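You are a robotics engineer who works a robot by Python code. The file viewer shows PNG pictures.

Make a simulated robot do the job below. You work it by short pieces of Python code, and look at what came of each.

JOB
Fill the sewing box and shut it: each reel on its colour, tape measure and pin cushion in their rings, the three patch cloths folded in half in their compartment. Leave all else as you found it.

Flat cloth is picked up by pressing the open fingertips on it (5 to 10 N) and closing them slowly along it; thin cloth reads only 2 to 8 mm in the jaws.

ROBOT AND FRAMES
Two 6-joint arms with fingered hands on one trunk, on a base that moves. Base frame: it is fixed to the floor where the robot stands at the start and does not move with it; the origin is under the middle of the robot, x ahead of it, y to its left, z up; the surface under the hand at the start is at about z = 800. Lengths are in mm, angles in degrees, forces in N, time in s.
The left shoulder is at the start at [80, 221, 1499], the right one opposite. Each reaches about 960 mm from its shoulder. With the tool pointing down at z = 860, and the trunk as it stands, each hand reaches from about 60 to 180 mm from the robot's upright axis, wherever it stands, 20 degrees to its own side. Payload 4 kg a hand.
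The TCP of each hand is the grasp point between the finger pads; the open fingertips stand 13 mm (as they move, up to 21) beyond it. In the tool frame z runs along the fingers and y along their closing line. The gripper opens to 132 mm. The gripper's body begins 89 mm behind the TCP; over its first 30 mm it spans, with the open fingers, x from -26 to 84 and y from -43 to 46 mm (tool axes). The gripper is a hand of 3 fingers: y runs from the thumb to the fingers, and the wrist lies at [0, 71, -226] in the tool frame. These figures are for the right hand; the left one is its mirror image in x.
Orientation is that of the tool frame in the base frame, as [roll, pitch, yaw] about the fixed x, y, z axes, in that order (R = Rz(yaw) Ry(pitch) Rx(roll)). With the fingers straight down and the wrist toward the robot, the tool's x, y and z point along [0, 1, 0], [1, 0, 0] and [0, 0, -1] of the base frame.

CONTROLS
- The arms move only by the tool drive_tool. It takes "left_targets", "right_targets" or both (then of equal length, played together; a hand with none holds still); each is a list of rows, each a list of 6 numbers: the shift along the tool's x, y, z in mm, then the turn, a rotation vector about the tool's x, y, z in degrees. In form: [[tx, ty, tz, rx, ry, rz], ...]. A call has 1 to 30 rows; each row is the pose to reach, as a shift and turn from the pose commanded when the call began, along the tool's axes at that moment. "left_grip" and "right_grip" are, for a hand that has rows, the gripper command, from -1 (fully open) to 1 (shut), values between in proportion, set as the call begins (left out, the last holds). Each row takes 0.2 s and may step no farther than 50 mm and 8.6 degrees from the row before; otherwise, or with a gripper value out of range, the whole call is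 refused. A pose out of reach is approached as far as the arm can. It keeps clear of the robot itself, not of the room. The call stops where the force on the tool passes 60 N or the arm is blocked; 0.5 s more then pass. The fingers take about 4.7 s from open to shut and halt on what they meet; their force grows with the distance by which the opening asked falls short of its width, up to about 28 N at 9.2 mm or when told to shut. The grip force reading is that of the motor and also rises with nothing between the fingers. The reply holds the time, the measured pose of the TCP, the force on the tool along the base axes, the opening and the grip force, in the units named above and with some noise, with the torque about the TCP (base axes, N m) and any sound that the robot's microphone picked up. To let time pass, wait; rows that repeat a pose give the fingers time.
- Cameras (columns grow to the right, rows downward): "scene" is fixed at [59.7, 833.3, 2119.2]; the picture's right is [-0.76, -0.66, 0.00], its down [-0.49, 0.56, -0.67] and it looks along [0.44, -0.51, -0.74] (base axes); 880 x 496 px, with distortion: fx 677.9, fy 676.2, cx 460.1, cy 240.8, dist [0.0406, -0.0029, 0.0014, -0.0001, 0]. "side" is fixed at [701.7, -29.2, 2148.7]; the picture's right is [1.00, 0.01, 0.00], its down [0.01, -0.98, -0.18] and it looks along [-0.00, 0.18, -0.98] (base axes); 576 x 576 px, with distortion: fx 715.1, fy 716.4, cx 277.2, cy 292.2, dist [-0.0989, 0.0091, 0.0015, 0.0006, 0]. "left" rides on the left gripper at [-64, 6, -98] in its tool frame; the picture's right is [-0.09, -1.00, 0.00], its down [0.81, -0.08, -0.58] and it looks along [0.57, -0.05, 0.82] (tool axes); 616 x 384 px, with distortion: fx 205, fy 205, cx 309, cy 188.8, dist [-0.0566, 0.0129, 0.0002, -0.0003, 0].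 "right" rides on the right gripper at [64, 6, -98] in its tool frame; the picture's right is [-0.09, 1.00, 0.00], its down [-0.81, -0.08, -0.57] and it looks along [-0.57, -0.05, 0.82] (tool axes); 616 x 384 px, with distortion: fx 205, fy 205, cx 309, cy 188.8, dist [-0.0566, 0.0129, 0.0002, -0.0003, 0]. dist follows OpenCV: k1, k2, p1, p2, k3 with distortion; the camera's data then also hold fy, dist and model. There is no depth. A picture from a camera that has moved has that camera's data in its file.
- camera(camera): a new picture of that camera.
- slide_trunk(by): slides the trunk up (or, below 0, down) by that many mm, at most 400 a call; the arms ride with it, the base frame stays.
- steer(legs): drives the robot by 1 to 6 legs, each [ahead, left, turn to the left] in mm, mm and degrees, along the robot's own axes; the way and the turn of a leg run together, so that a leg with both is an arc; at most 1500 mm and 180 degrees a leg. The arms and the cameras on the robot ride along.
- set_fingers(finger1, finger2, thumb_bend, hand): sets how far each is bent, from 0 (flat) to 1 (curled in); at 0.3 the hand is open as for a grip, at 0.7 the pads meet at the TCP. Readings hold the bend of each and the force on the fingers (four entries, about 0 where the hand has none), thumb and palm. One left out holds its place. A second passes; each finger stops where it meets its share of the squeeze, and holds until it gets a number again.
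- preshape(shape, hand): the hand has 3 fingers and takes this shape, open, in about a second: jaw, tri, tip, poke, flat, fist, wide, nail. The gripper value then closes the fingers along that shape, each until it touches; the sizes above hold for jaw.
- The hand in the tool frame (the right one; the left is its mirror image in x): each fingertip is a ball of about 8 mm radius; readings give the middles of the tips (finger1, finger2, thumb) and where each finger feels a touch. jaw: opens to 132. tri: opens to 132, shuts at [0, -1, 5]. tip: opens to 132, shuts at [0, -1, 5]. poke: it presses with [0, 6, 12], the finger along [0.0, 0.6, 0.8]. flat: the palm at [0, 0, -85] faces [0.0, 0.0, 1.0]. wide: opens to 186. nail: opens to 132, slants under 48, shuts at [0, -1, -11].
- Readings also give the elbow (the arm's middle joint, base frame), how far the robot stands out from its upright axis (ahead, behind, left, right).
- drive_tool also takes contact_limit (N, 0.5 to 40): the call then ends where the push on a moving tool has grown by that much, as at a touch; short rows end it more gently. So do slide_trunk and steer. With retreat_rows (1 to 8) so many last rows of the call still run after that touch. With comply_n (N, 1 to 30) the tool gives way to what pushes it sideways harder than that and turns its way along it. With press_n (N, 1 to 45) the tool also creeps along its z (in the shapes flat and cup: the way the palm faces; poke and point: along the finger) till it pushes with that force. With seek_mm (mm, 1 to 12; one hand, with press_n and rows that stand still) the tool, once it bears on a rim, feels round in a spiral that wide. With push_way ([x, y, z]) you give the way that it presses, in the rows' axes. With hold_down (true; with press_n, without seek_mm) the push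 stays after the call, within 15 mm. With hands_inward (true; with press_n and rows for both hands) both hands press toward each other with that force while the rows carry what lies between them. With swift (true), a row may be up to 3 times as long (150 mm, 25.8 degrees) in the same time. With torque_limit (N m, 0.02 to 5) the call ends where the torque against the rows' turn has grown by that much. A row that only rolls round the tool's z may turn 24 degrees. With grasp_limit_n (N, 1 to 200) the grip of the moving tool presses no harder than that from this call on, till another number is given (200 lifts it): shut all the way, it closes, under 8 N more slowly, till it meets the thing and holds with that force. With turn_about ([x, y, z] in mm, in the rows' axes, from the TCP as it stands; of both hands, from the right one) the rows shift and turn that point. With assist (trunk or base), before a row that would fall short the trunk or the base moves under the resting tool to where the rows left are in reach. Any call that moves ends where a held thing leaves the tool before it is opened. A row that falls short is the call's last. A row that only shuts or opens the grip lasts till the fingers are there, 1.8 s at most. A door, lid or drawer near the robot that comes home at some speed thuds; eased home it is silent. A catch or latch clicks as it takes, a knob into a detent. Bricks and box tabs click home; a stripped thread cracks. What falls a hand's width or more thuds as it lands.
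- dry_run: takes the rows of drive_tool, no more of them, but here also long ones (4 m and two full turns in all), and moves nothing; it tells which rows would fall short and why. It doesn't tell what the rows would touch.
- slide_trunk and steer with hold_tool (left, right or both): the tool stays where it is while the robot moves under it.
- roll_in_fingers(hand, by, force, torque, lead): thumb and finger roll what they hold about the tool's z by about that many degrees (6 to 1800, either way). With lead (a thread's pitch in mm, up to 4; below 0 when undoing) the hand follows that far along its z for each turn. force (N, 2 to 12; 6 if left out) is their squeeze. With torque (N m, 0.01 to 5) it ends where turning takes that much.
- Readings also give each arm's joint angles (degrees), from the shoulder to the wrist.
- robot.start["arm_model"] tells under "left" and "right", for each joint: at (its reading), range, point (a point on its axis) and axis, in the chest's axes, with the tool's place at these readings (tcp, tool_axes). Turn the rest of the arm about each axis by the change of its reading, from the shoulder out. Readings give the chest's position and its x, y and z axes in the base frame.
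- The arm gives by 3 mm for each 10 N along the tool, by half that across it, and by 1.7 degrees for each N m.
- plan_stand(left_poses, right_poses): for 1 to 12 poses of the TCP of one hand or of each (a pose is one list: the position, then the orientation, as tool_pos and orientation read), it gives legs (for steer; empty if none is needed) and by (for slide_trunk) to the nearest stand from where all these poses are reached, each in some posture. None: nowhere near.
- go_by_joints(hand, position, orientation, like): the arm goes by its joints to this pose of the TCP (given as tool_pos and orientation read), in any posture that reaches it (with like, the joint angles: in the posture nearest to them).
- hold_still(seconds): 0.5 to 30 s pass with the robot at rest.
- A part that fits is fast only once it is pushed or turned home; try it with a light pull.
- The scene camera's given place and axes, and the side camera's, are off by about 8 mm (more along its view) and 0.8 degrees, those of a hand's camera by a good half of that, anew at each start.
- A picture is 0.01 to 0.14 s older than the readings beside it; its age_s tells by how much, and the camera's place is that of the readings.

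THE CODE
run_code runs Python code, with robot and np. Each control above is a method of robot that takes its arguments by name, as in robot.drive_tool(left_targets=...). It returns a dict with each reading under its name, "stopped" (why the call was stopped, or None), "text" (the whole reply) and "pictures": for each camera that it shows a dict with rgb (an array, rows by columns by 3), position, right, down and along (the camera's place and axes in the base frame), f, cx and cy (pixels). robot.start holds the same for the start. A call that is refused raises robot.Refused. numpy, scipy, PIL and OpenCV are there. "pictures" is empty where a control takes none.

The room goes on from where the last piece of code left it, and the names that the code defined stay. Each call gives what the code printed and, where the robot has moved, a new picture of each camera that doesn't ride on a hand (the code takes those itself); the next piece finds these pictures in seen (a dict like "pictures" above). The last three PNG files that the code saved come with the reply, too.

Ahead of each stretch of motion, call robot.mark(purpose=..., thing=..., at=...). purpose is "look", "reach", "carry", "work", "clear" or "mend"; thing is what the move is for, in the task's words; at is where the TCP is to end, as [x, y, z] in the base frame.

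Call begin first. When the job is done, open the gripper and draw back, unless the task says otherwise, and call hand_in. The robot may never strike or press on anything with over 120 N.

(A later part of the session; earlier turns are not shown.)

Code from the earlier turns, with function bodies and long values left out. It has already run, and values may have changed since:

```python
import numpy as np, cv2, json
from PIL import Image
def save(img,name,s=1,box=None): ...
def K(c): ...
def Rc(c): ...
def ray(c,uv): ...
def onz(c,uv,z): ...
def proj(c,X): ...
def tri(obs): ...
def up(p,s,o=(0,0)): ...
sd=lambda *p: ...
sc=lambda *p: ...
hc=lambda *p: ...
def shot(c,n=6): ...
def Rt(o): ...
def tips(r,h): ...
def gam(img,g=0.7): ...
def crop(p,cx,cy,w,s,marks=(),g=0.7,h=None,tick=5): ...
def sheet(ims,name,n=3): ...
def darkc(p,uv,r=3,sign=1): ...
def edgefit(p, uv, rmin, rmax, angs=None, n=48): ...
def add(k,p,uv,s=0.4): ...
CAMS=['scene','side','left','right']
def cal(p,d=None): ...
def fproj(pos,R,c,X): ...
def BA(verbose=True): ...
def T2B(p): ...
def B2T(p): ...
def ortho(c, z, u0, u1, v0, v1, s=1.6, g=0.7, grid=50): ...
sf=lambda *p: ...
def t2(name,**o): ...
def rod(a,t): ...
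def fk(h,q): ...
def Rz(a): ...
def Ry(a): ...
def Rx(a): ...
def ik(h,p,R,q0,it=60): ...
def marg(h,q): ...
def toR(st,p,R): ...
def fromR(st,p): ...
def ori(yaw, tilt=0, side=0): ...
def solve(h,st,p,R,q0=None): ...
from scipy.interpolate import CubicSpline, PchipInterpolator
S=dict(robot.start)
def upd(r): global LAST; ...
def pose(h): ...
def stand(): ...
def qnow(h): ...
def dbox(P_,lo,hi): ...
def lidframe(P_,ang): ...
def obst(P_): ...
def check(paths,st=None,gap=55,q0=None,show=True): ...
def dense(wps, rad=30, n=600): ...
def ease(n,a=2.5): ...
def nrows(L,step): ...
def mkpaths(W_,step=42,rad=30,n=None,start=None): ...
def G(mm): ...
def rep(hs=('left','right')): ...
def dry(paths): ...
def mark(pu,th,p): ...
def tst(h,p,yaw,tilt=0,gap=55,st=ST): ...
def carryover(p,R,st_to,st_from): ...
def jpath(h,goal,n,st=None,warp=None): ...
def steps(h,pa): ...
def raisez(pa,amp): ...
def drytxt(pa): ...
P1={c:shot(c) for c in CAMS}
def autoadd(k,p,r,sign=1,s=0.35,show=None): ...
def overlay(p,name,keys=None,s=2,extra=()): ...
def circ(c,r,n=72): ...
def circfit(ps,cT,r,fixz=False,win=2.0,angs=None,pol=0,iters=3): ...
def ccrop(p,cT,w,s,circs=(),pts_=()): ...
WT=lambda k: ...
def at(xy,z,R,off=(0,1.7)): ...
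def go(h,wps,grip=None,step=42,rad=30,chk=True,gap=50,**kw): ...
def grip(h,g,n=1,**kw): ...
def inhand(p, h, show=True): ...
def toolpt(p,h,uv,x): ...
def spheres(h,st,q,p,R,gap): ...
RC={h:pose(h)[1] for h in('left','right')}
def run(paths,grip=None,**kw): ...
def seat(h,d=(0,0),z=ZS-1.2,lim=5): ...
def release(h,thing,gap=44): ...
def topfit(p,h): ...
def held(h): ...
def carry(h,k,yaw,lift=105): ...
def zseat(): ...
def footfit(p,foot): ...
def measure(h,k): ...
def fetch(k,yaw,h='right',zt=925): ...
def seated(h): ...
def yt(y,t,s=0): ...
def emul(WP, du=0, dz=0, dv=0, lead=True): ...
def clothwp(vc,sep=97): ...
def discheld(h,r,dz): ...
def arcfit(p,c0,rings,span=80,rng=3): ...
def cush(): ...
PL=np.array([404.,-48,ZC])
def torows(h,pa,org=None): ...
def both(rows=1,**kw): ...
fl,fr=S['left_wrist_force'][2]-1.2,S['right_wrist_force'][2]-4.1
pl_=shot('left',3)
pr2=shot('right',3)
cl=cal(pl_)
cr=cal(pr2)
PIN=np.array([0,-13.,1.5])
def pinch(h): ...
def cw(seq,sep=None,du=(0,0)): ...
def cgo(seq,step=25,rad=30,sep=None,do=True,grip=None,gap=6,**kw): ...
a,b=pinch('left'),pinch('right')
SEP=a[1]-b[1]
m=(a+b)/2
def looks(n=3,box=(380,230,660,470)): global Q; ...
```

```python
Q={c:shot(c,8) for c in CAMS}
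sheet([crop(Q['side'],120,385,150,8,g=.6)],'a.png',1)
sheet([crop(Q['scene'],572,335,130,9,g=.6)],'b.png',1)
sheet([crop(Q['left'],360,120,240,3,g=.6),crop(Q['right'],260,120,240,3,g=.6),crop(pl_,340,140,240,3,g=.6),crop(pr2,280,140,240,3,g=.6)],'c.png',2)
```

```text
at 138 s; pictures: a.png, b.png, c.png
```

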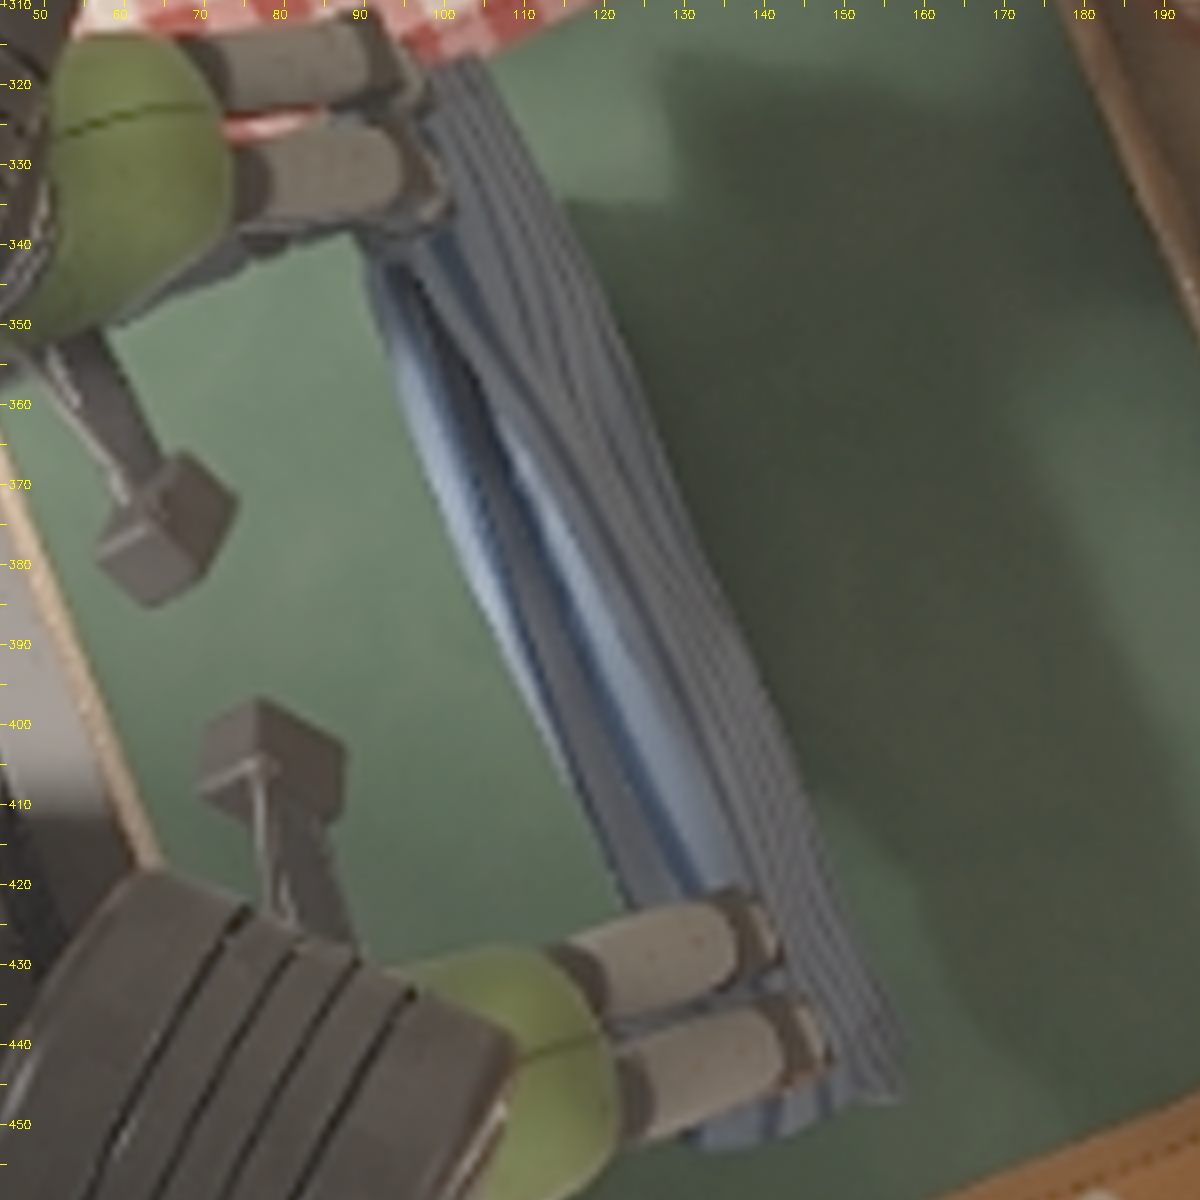

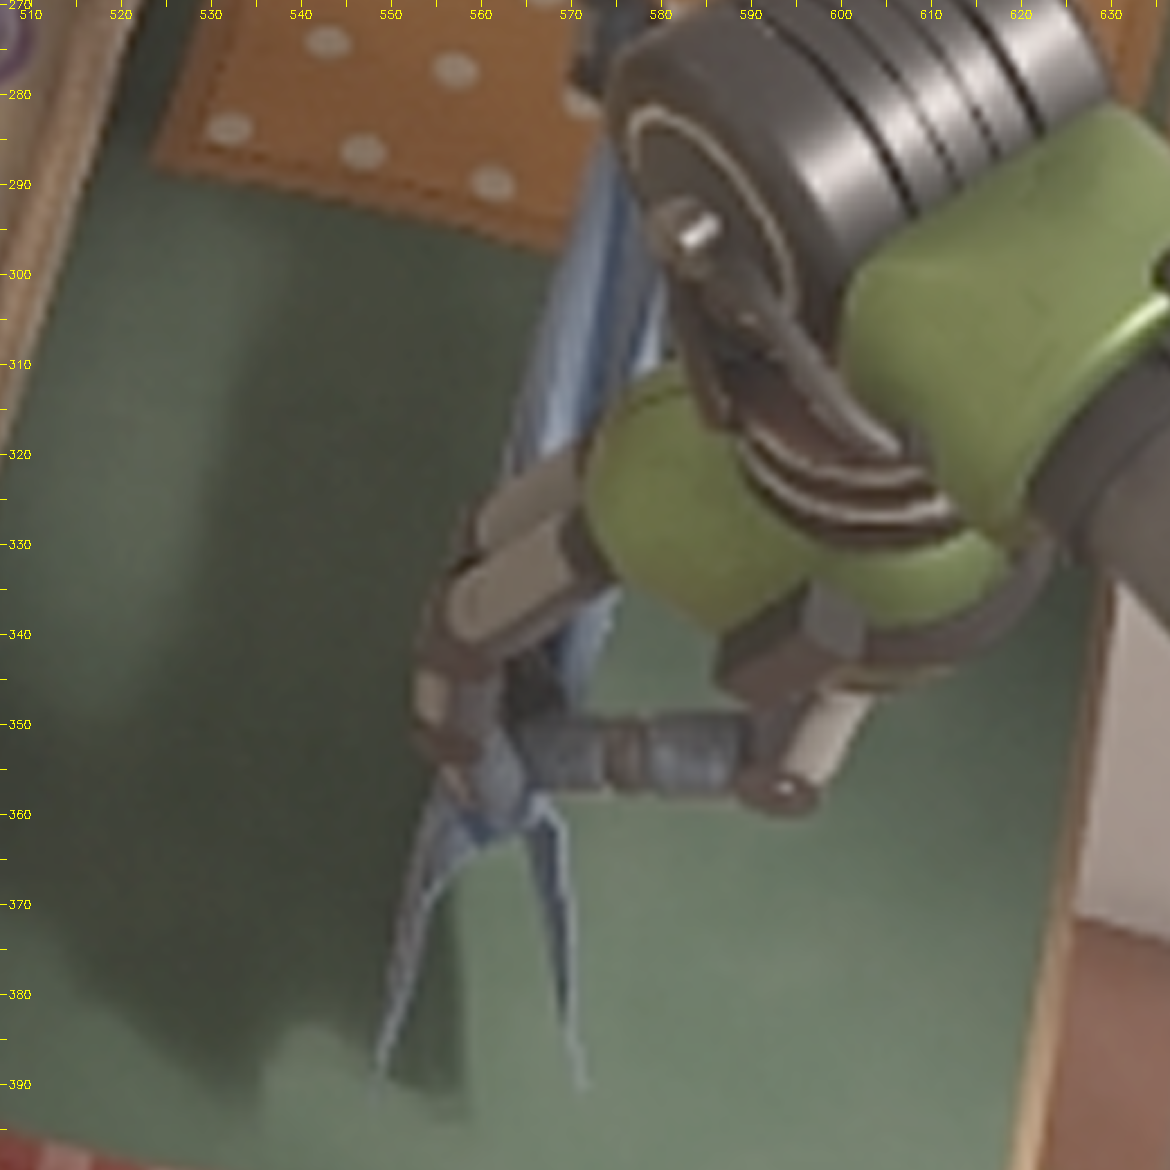

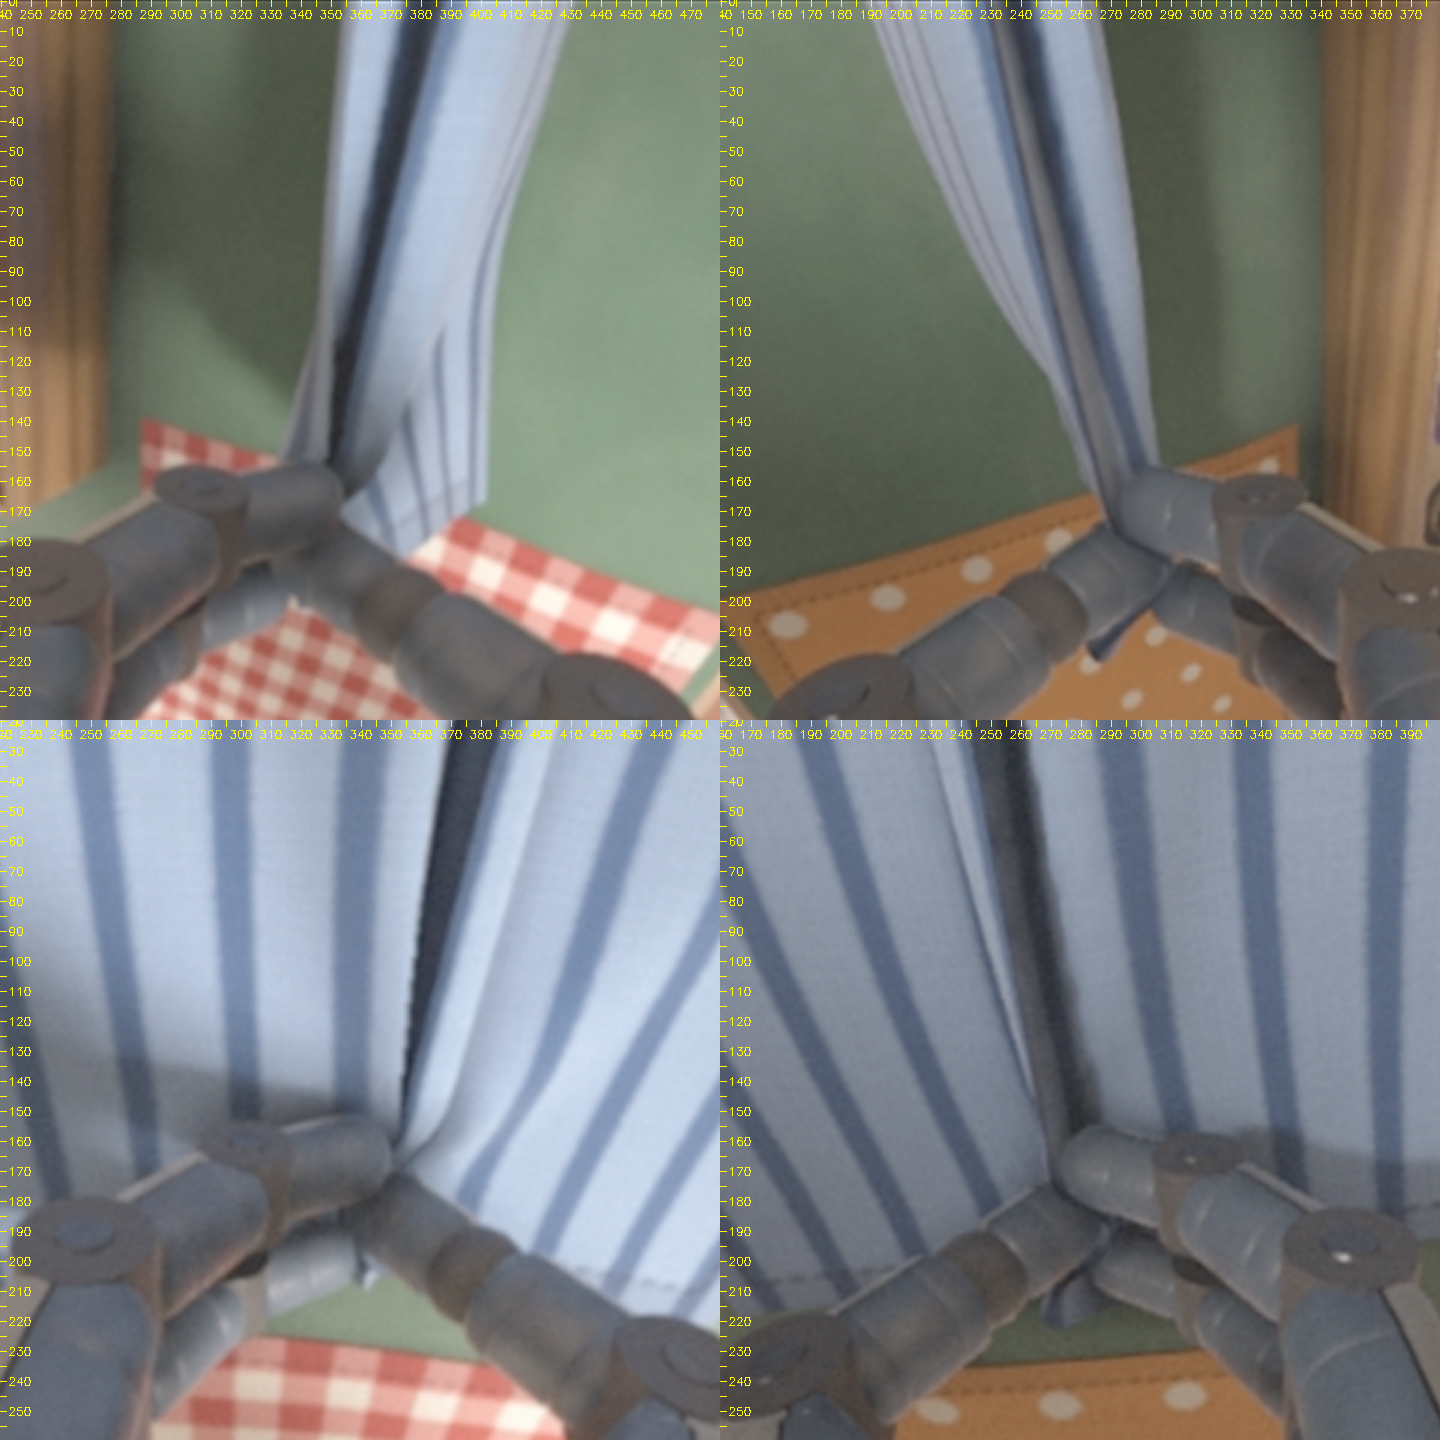

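```python
CQ={c:cal(Q[c]) for c in CAMS}
def t3(name,**o):
    X,e=tri([(CQ[c],uv) for c,uv in o.items()]); print(name,B2T(X).round(0),e); return B2T(X)
t3('far-left',scene=(548.5,391),side=(105,317)); t3('near-left',scene=(571.5,390.5),left=(402,167))
for z in(810,820,830,840): print(z,'far-right',B2T(onz(CQ['side'],(157,447),z)).round(),'far-mid',B2T(onz(CQ['side'],(132,380),z)).round(),'near-right?',B2T(onz(CQ['right'],(248,125),z)).round(),'near edge R cam',B2T(onz(CQ['right'],(192,2),z)).round(),'L cam',B2T(onz(CQ['left'],(428,2),z)).round(),B2T(onz(CQ['left'],(405,100),z)).round())
print(pinch('left'),pinch('right'))
# compartment floor and walls
CQ1={c:cal(P1[c]) for c in CAMS}; s5=lambda *p: up(p,5,(310,130))
X,e=tri([(CQ1['scene'],s5(549,708)),(CQ1['left'],hc(611,628))]); print('floor corner',B2T(X).round(1),e)
X,e=tri([(CQ1['scene'],s5(543,646)),(CQ1['left'],hc(613,669))]); print('step corner',B2T(X).round(1),e)
X,e=tri([(CQ1['scene'],s5(876,718)),(CQ1['left'],hc(469,637))]); print('step corner near',B2T(X).round(1),e)
```

```text
far-left [416. -11. 840.] [array([-0.1, -0. ]), array([-0.1,  0.1])]
near-left [369. -27. 839.] [array([0.3, 0.1]), array([-0.6, -0.2])]
810 far-right [ 408. -268.  810.] far-mid [ 413. -136.  810.] near-right? [ 414. -239.  810.] near edge R cam [ 394. -132.  810.] L cam [ 394. -154.  810.] [388. -81. 810.]
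820 far-right [ 410. -269.  820.] far-mid [ 415. -137.  820.] near-right? [ 412. -236.  820.] near edge R cam [ 393. -134.  820.] L cam [ 393. -153.  820.] [387. -83. 820.]
830 far-right [ 412. -269.  830.] far-mid [ 416. -138.  830.] near-right? [ 410. -233.  830.] near edge R cam [ 392. -136.  830.] L cam [ 392. -151.  830.] [386. -84. 830.]
840 far-right [ 413. -269.  840.] far-mid [ 418. -140.  840.] near-right? [ 408. -230.  840.] near edge R cam [ 391. -138.  840.] L cam [ 391. -149.  840.] [386. -85. 840.]
[398.90730786 -48.56500937 937.46699335] [ 400.08888779 -242.62698834  937.9041785 ]
floor corner [ 782.7 -263.6  813.1] [array([ 0.7, -0.3]), array([ 0.8, -0.2])]
step corner [ 786.5 -267.   854.4] [array([ 0.2, -0.1]), array([ 0.2, -0. ])]
step corner near [ 621.7 -266.4  856.9] [array([-0.6, -0. ]), array([-0.7, -0.1])]
at 138 s; pictures: none, as the robot has not moved
```

```python
VC=-121
mark('carry','striped patch cloth',(752,VC,955))
ok=cgo([((470,-135,1034),41),((670,VC,1034),41),((742,VC,1000),37),((752,VC,950),33)],step=26,rad=45)
looks(3,(340,200,620,440))
```

```text
left rows 20 noIK [] margin [ 66.  36.  14. 157.   4. 130.] maxdq 6 q [ -12.   17.   78.    1. -101.   12.] {'lid': (42, 19, 20)}
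right rows 20 noIK [] margin [ 66.  36.  15. 157.   4. 130.] maxdq 6 q [ -17.   18.   76.    2. -101.   17.] {}
 arm-arm 26 6
every row is in reach
  miss left [ 0.7 -0.1  0.5] [ 0.1 -0.1 -0. ]
  miss right [ 0.4 -0.  -0. ] [-0.3 -0.1  0. ]
t 142.3 stopped: None {}
  left [762.7 -24.2 958.8] yaw -0.1 z [ 0.546  0.001 -0.838] F [-0.9  3.6  1.4] gap 6.5 gf 27.6 [0.1, 0.0, 0.0, 0.0, 0.0, 0.0] q [ -12.   17.   78.    1. -102.   12.]
  right [ 762.5 -217.9  958.3] yaw 0.2 z [ 0.546 -0.004 -0.838] F [-1.5 -1.9  2.7] gap 7.1 gf 28.3 [0.0, 0.1, 0.0, 0.0, 0.1, 0.0] q [ -17.   18.   76.    2. -101.   18.]
  pinch [752.7 -24.1 950.4] [ 752.4 -218.   949.9]
at 143 s; pictures: scene, side, hands.png, scene.png
```

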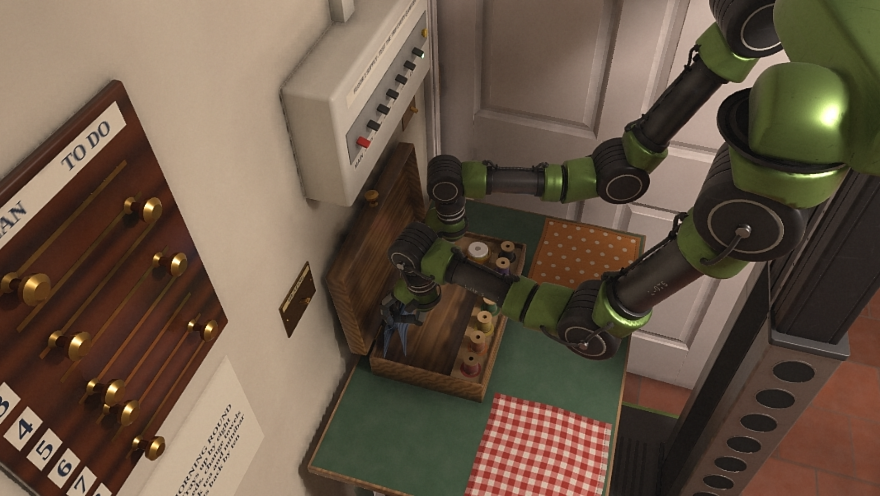

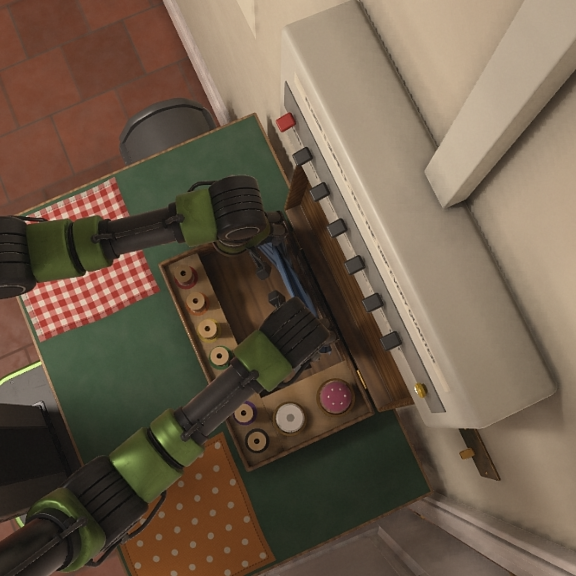

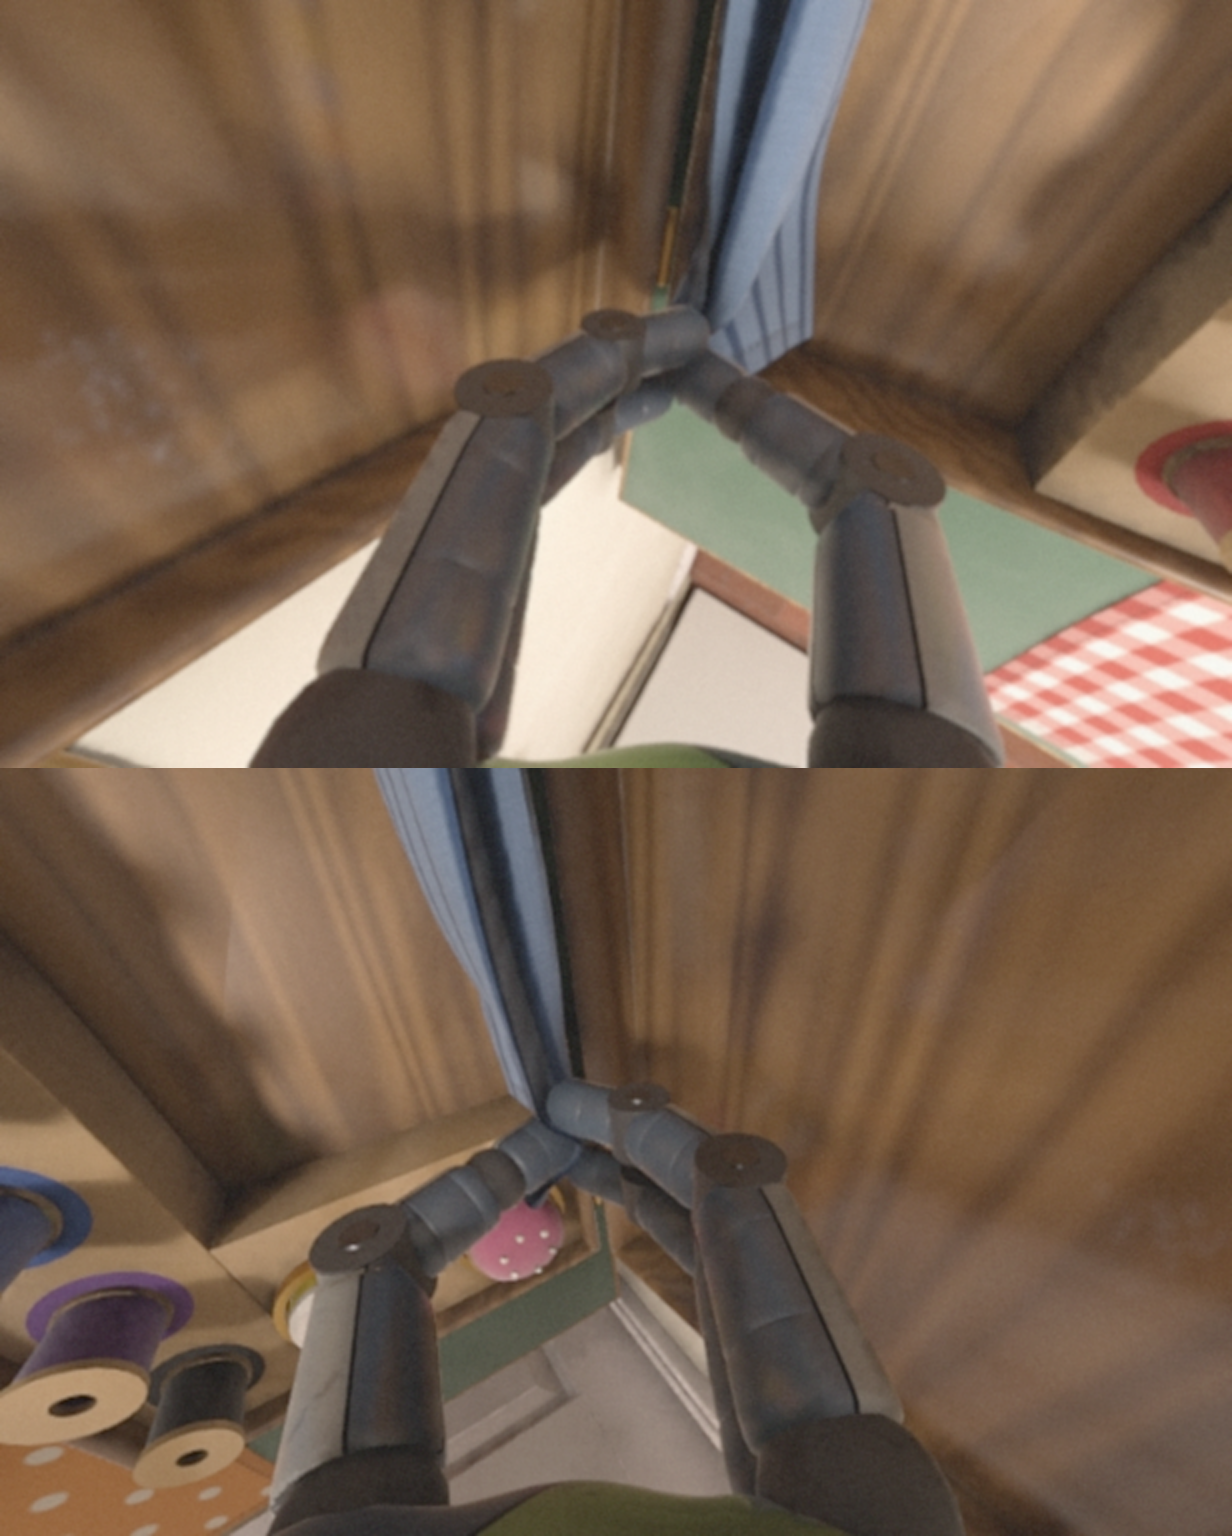

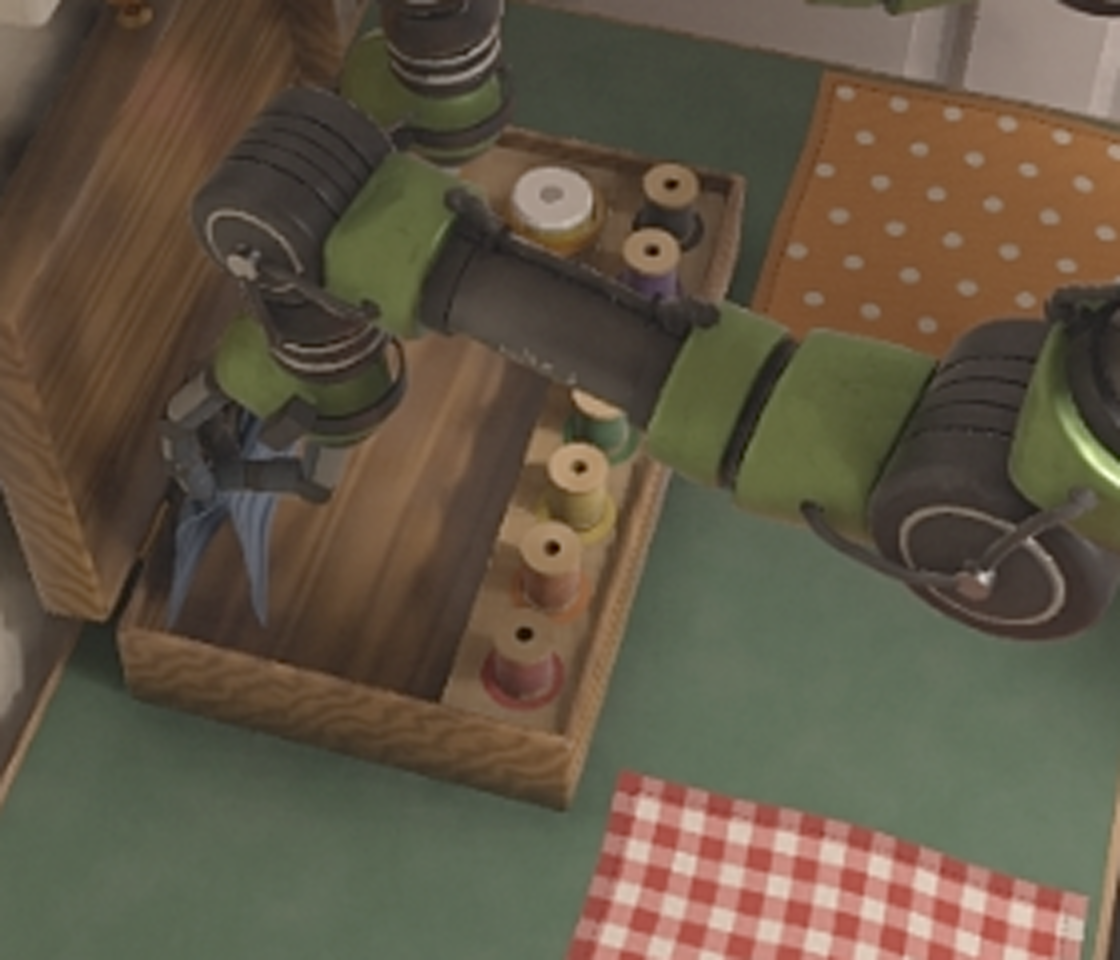

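```python
def cpath(seq,n,smooth=True):
    # seq: (left pinch, right pinch, tilt); common timing for both hands
    t0=np.degrees(np.arcsin(RC['left'][0,2]))
    A=np.array([np.r_[pinch('left'),pinch('right'),t0]]+[np.r_[l,r,t] for l,r,t in seq],float)
    d=np.maximum(np.linalg.norm(np.diff(A[:,:3],axis=0),axis=1),np.linalg.norm(np.diff(A[:,3:6],axis=0),axis=1)); s=np.r_[0,np.cumsum(d)]
    B=PchipInterpolator(s,A)(ease(n)*s[-1])
    return {h:[(b[i:i+3]-ori(0,b[6])@PIN,ori(0,b[6])) for b in B] for h,i in[('left',0),('right',3)]}
def crun(seq,n,grip=None,gap=22,**kw):
    pa=cpath(seq,n); check(pa,gap=gap); t=drytxt(pa); print(t.split('\n')[0] if 'would' not in t else t)
    if 'would fall short' not in t: run(pa,grip,**kw); print('  pinch',pinch('left').round(1),pinch('right').round(1)); return True
vl,vr=-24.5,-217.5
seq=[((792,vl,936),(777,vr,939),33),((800,vl-.7,910),(776,vr+.7,911),31),((772,vl,897),(764,vr,896),28),((720,vl,866),(720,vr,866),20),((675,vl,832),(677,vr,832),12)]
mark('work','striped patch cloth',(688,VC,836))
crun(seq,22); looks(3,(340,200,620,440))
```

```text
left rows 22 noIK [] margin [ 95.  84.  45. 158.  14. 160.] maxdq 5 q [-12.  24.  47.   6. -99.  11.] {'table': (19, 21, 27), 'wall': (25, 6, 20), 'lid': (3, 6, 20), 'box': (6, 21, 29)}
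right rows 22 noIK [] margin [ 91.  85.  41. 156.  15. 155.] maxdq 4 q [-16.  27.  43.   8. -97.  16.] {'table': (19, 21, 27), 'wall': (49, 6, 20), 'lid': (16, 11, 19), 'knob': (57, 8, 12), 'box': (8, 21, 29)}
 arm-arm 25 15
every row is in reach
  miss left [ 0.1  0.  -0.1] [ 0.2 -0.1 -0. ]
  miss right [ 0.1  0.4 -0.4] [-0.2 -0.1 -0.1]
t 147.9 stopped: None {}
  left [687.5 -24.5 836.1] yaw -0.0 z [ 0.21   0.003 -0.978] F [-0.1  3.4  1.7] gap 6.2 gf 28.0 [0.1, 0.0, 0.0, 0.0, 0.1, 0.0] q [-12.  24.  48.   5. -99.  11.]
  right [ 689.5 -217.1  835.8] yaw -0.1 z [ 0.21  -0.004 -0.978] F [ 0.9 -1.3  4. ] gap 7.4 gf 27.9 [0.0, 0.0, 0.0, 0.1, 0.1, 0.0] q [-17.  27.  43.   8. -96.  16.]
  pinch [675.1 -24.5 831.9] [ 677.1 -217.1  831.6]
at 148 s; pictures: scene, side, hands.png, scene.png
```

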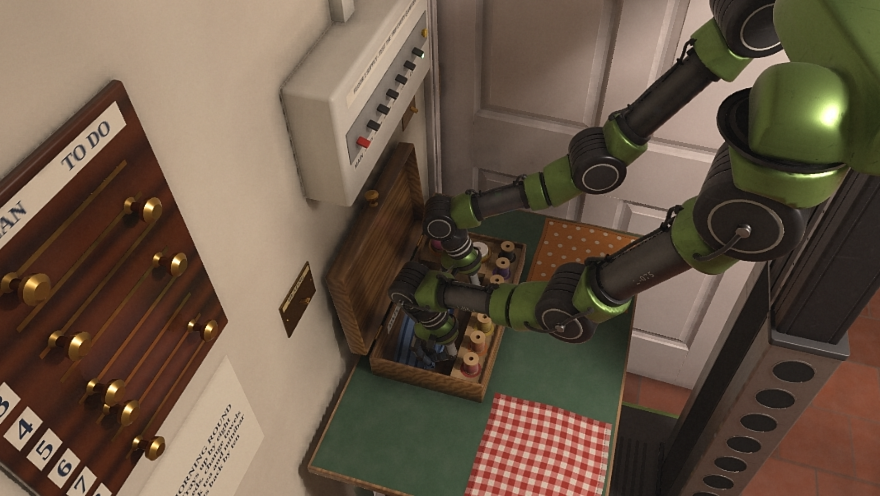

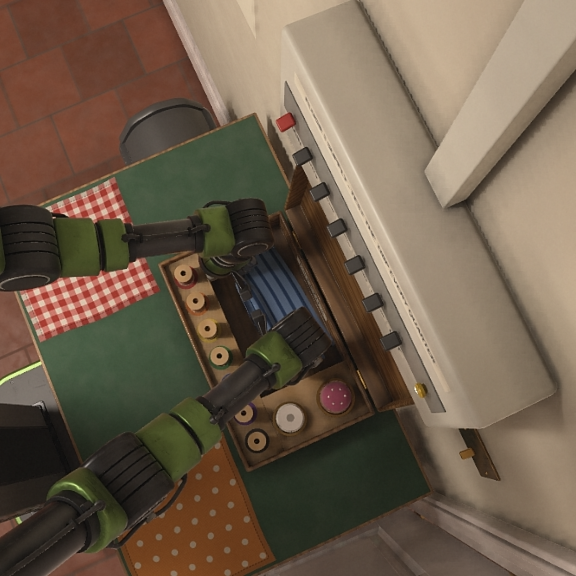

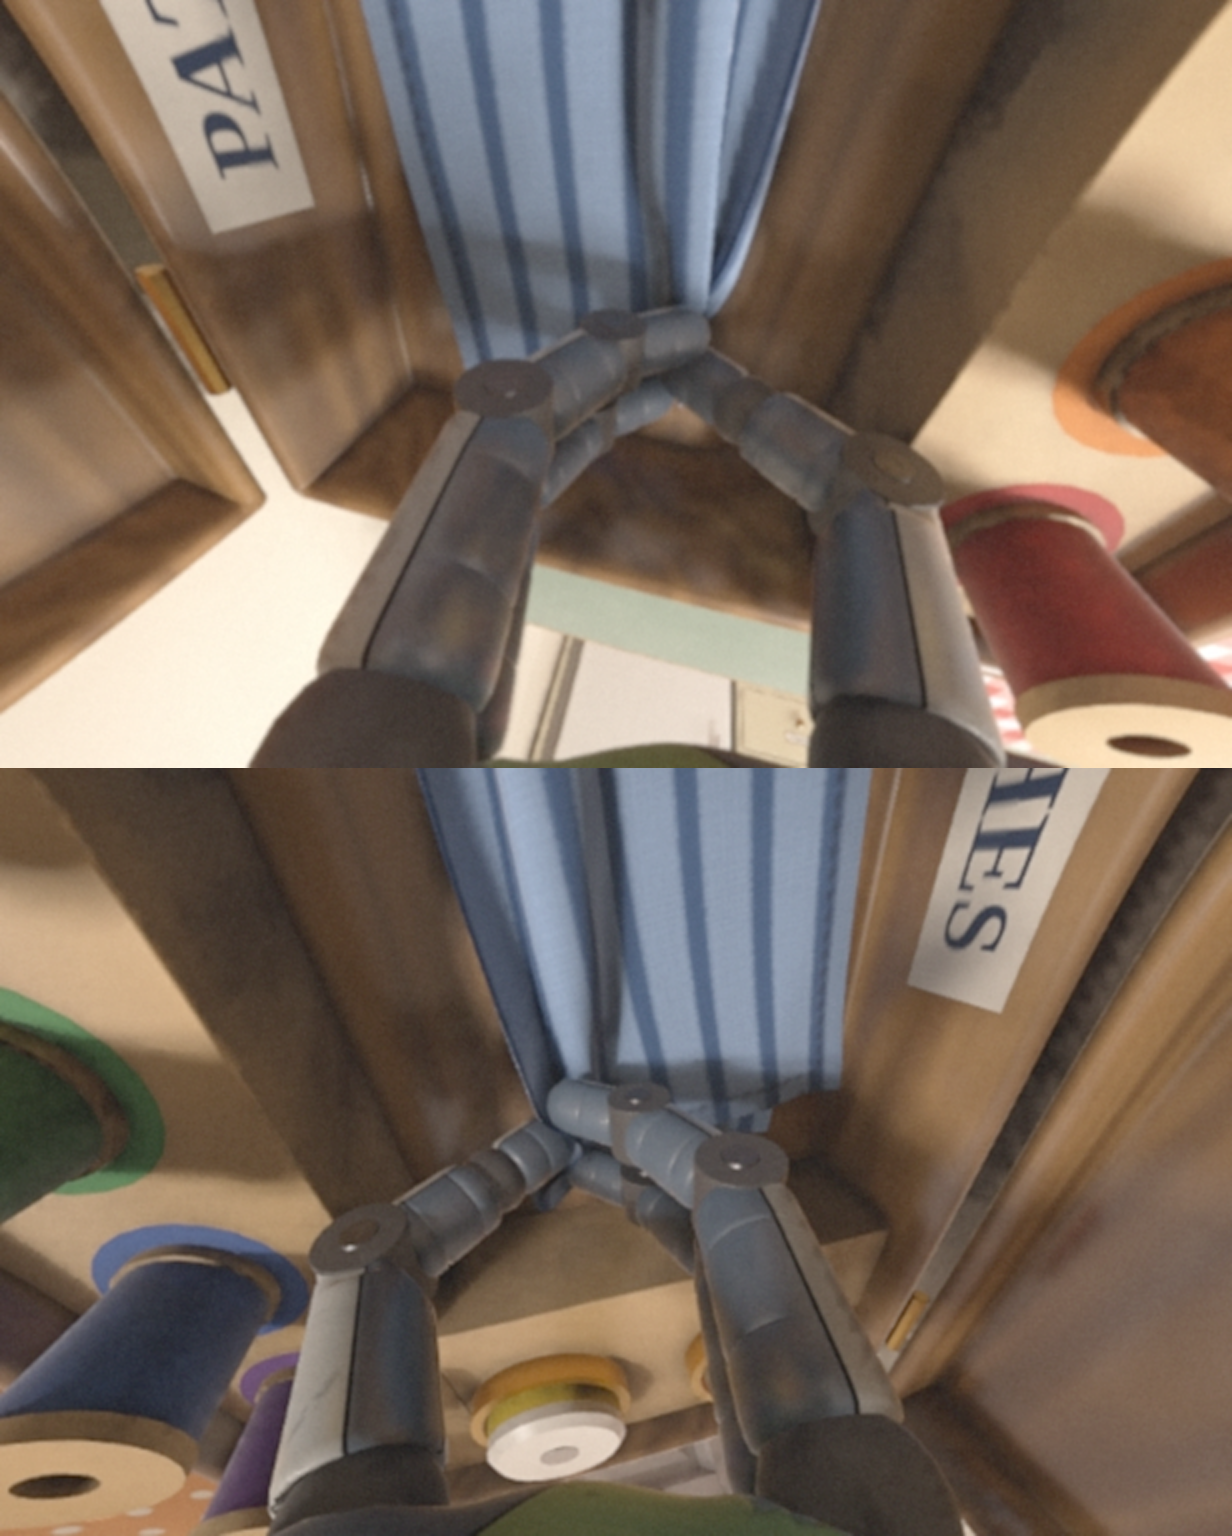

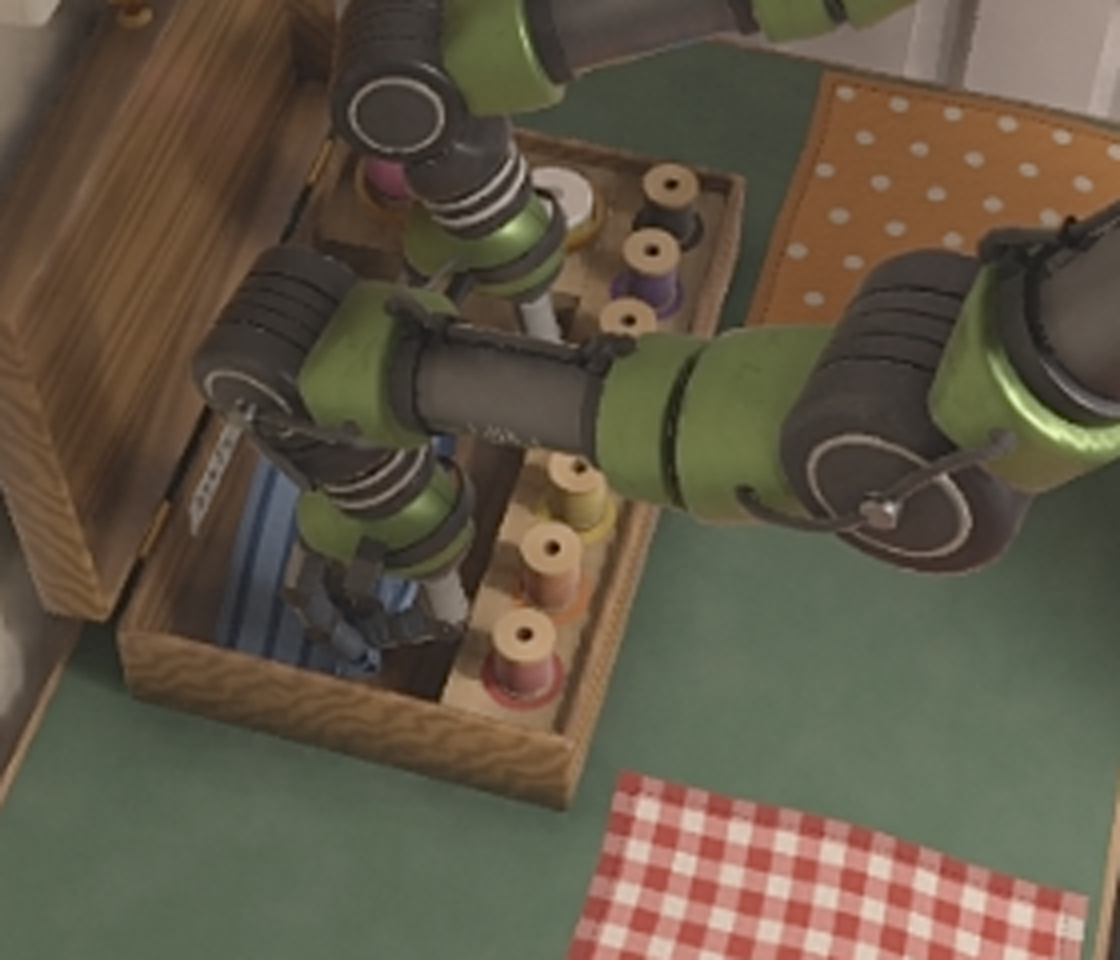

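```python
CQ={c:cal(Q[c]) for c in CAMS}
print('top R corner',B2T(onz(CQ['right'],hc(840,1088-768),815)).round(),'bottom R corner',B2T(onz(CQ['right'],hc(768,1130-768),811)).round(),'top edge L',B2T(onz(CQ['left'],hc(463,365),815)).round(),B2T(onz(CQ['left'],hc(362,2),815)).round())
def letgo(gap=32):
    pa={}
    for h in('left','right'):
        p0,_=pose(h); pa[h]=[(p0+d,RC[h]) for d in([0,0,0],[0,0,.5],[.5,0,1.5],[1,0,3],[1.5,0,5],[2,0,8])]
    run(pa,{'left':G(gap),'right':G(gap)})
mark('clear','striped patch cloth',pose('left')[0]+[0,0,8])
letgo(); looks(3,(340,200,620,440))
```

```text
top R corner [ 788. -229.  815.] bottom R corner [ 761. -246.  811.] top edge L [758.   5. 815.] [ 773. -105.  815.]
  miss left [-0.2 -0.3  0.3] [ 0.14 -0.07 -0.  ]
  miss right [ 0.  -0.1  1. ] [-0.14  0.03 -0.07]
t 150.9 stopped: None {}
  left [689.3 -24.8 844.4] yaw -0.0 z [ 0.21   0.003 -0.978] F [-0.6  3.5  0.9] gap 31.6 gf 0.0 [0.0, 0.0, 0.0, 0.0, 0.0, 0.1] q [ -12.   23.   50.    5. -101.   11.]
  right [ 691.5 -217.3  844.8] yaw -0.1 z [ 0.208 -0.004 -0.978] F [ 0.6 -1.7  3.6] gap 31.0 gf 0.0 [0.0, 0.1, 0.0, 0.0, 0.1, 0.1] q [-17.  26.  46.   8. -98.  16.]
at 151 s; pictures: scene, side, hands.png, scene.png
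```

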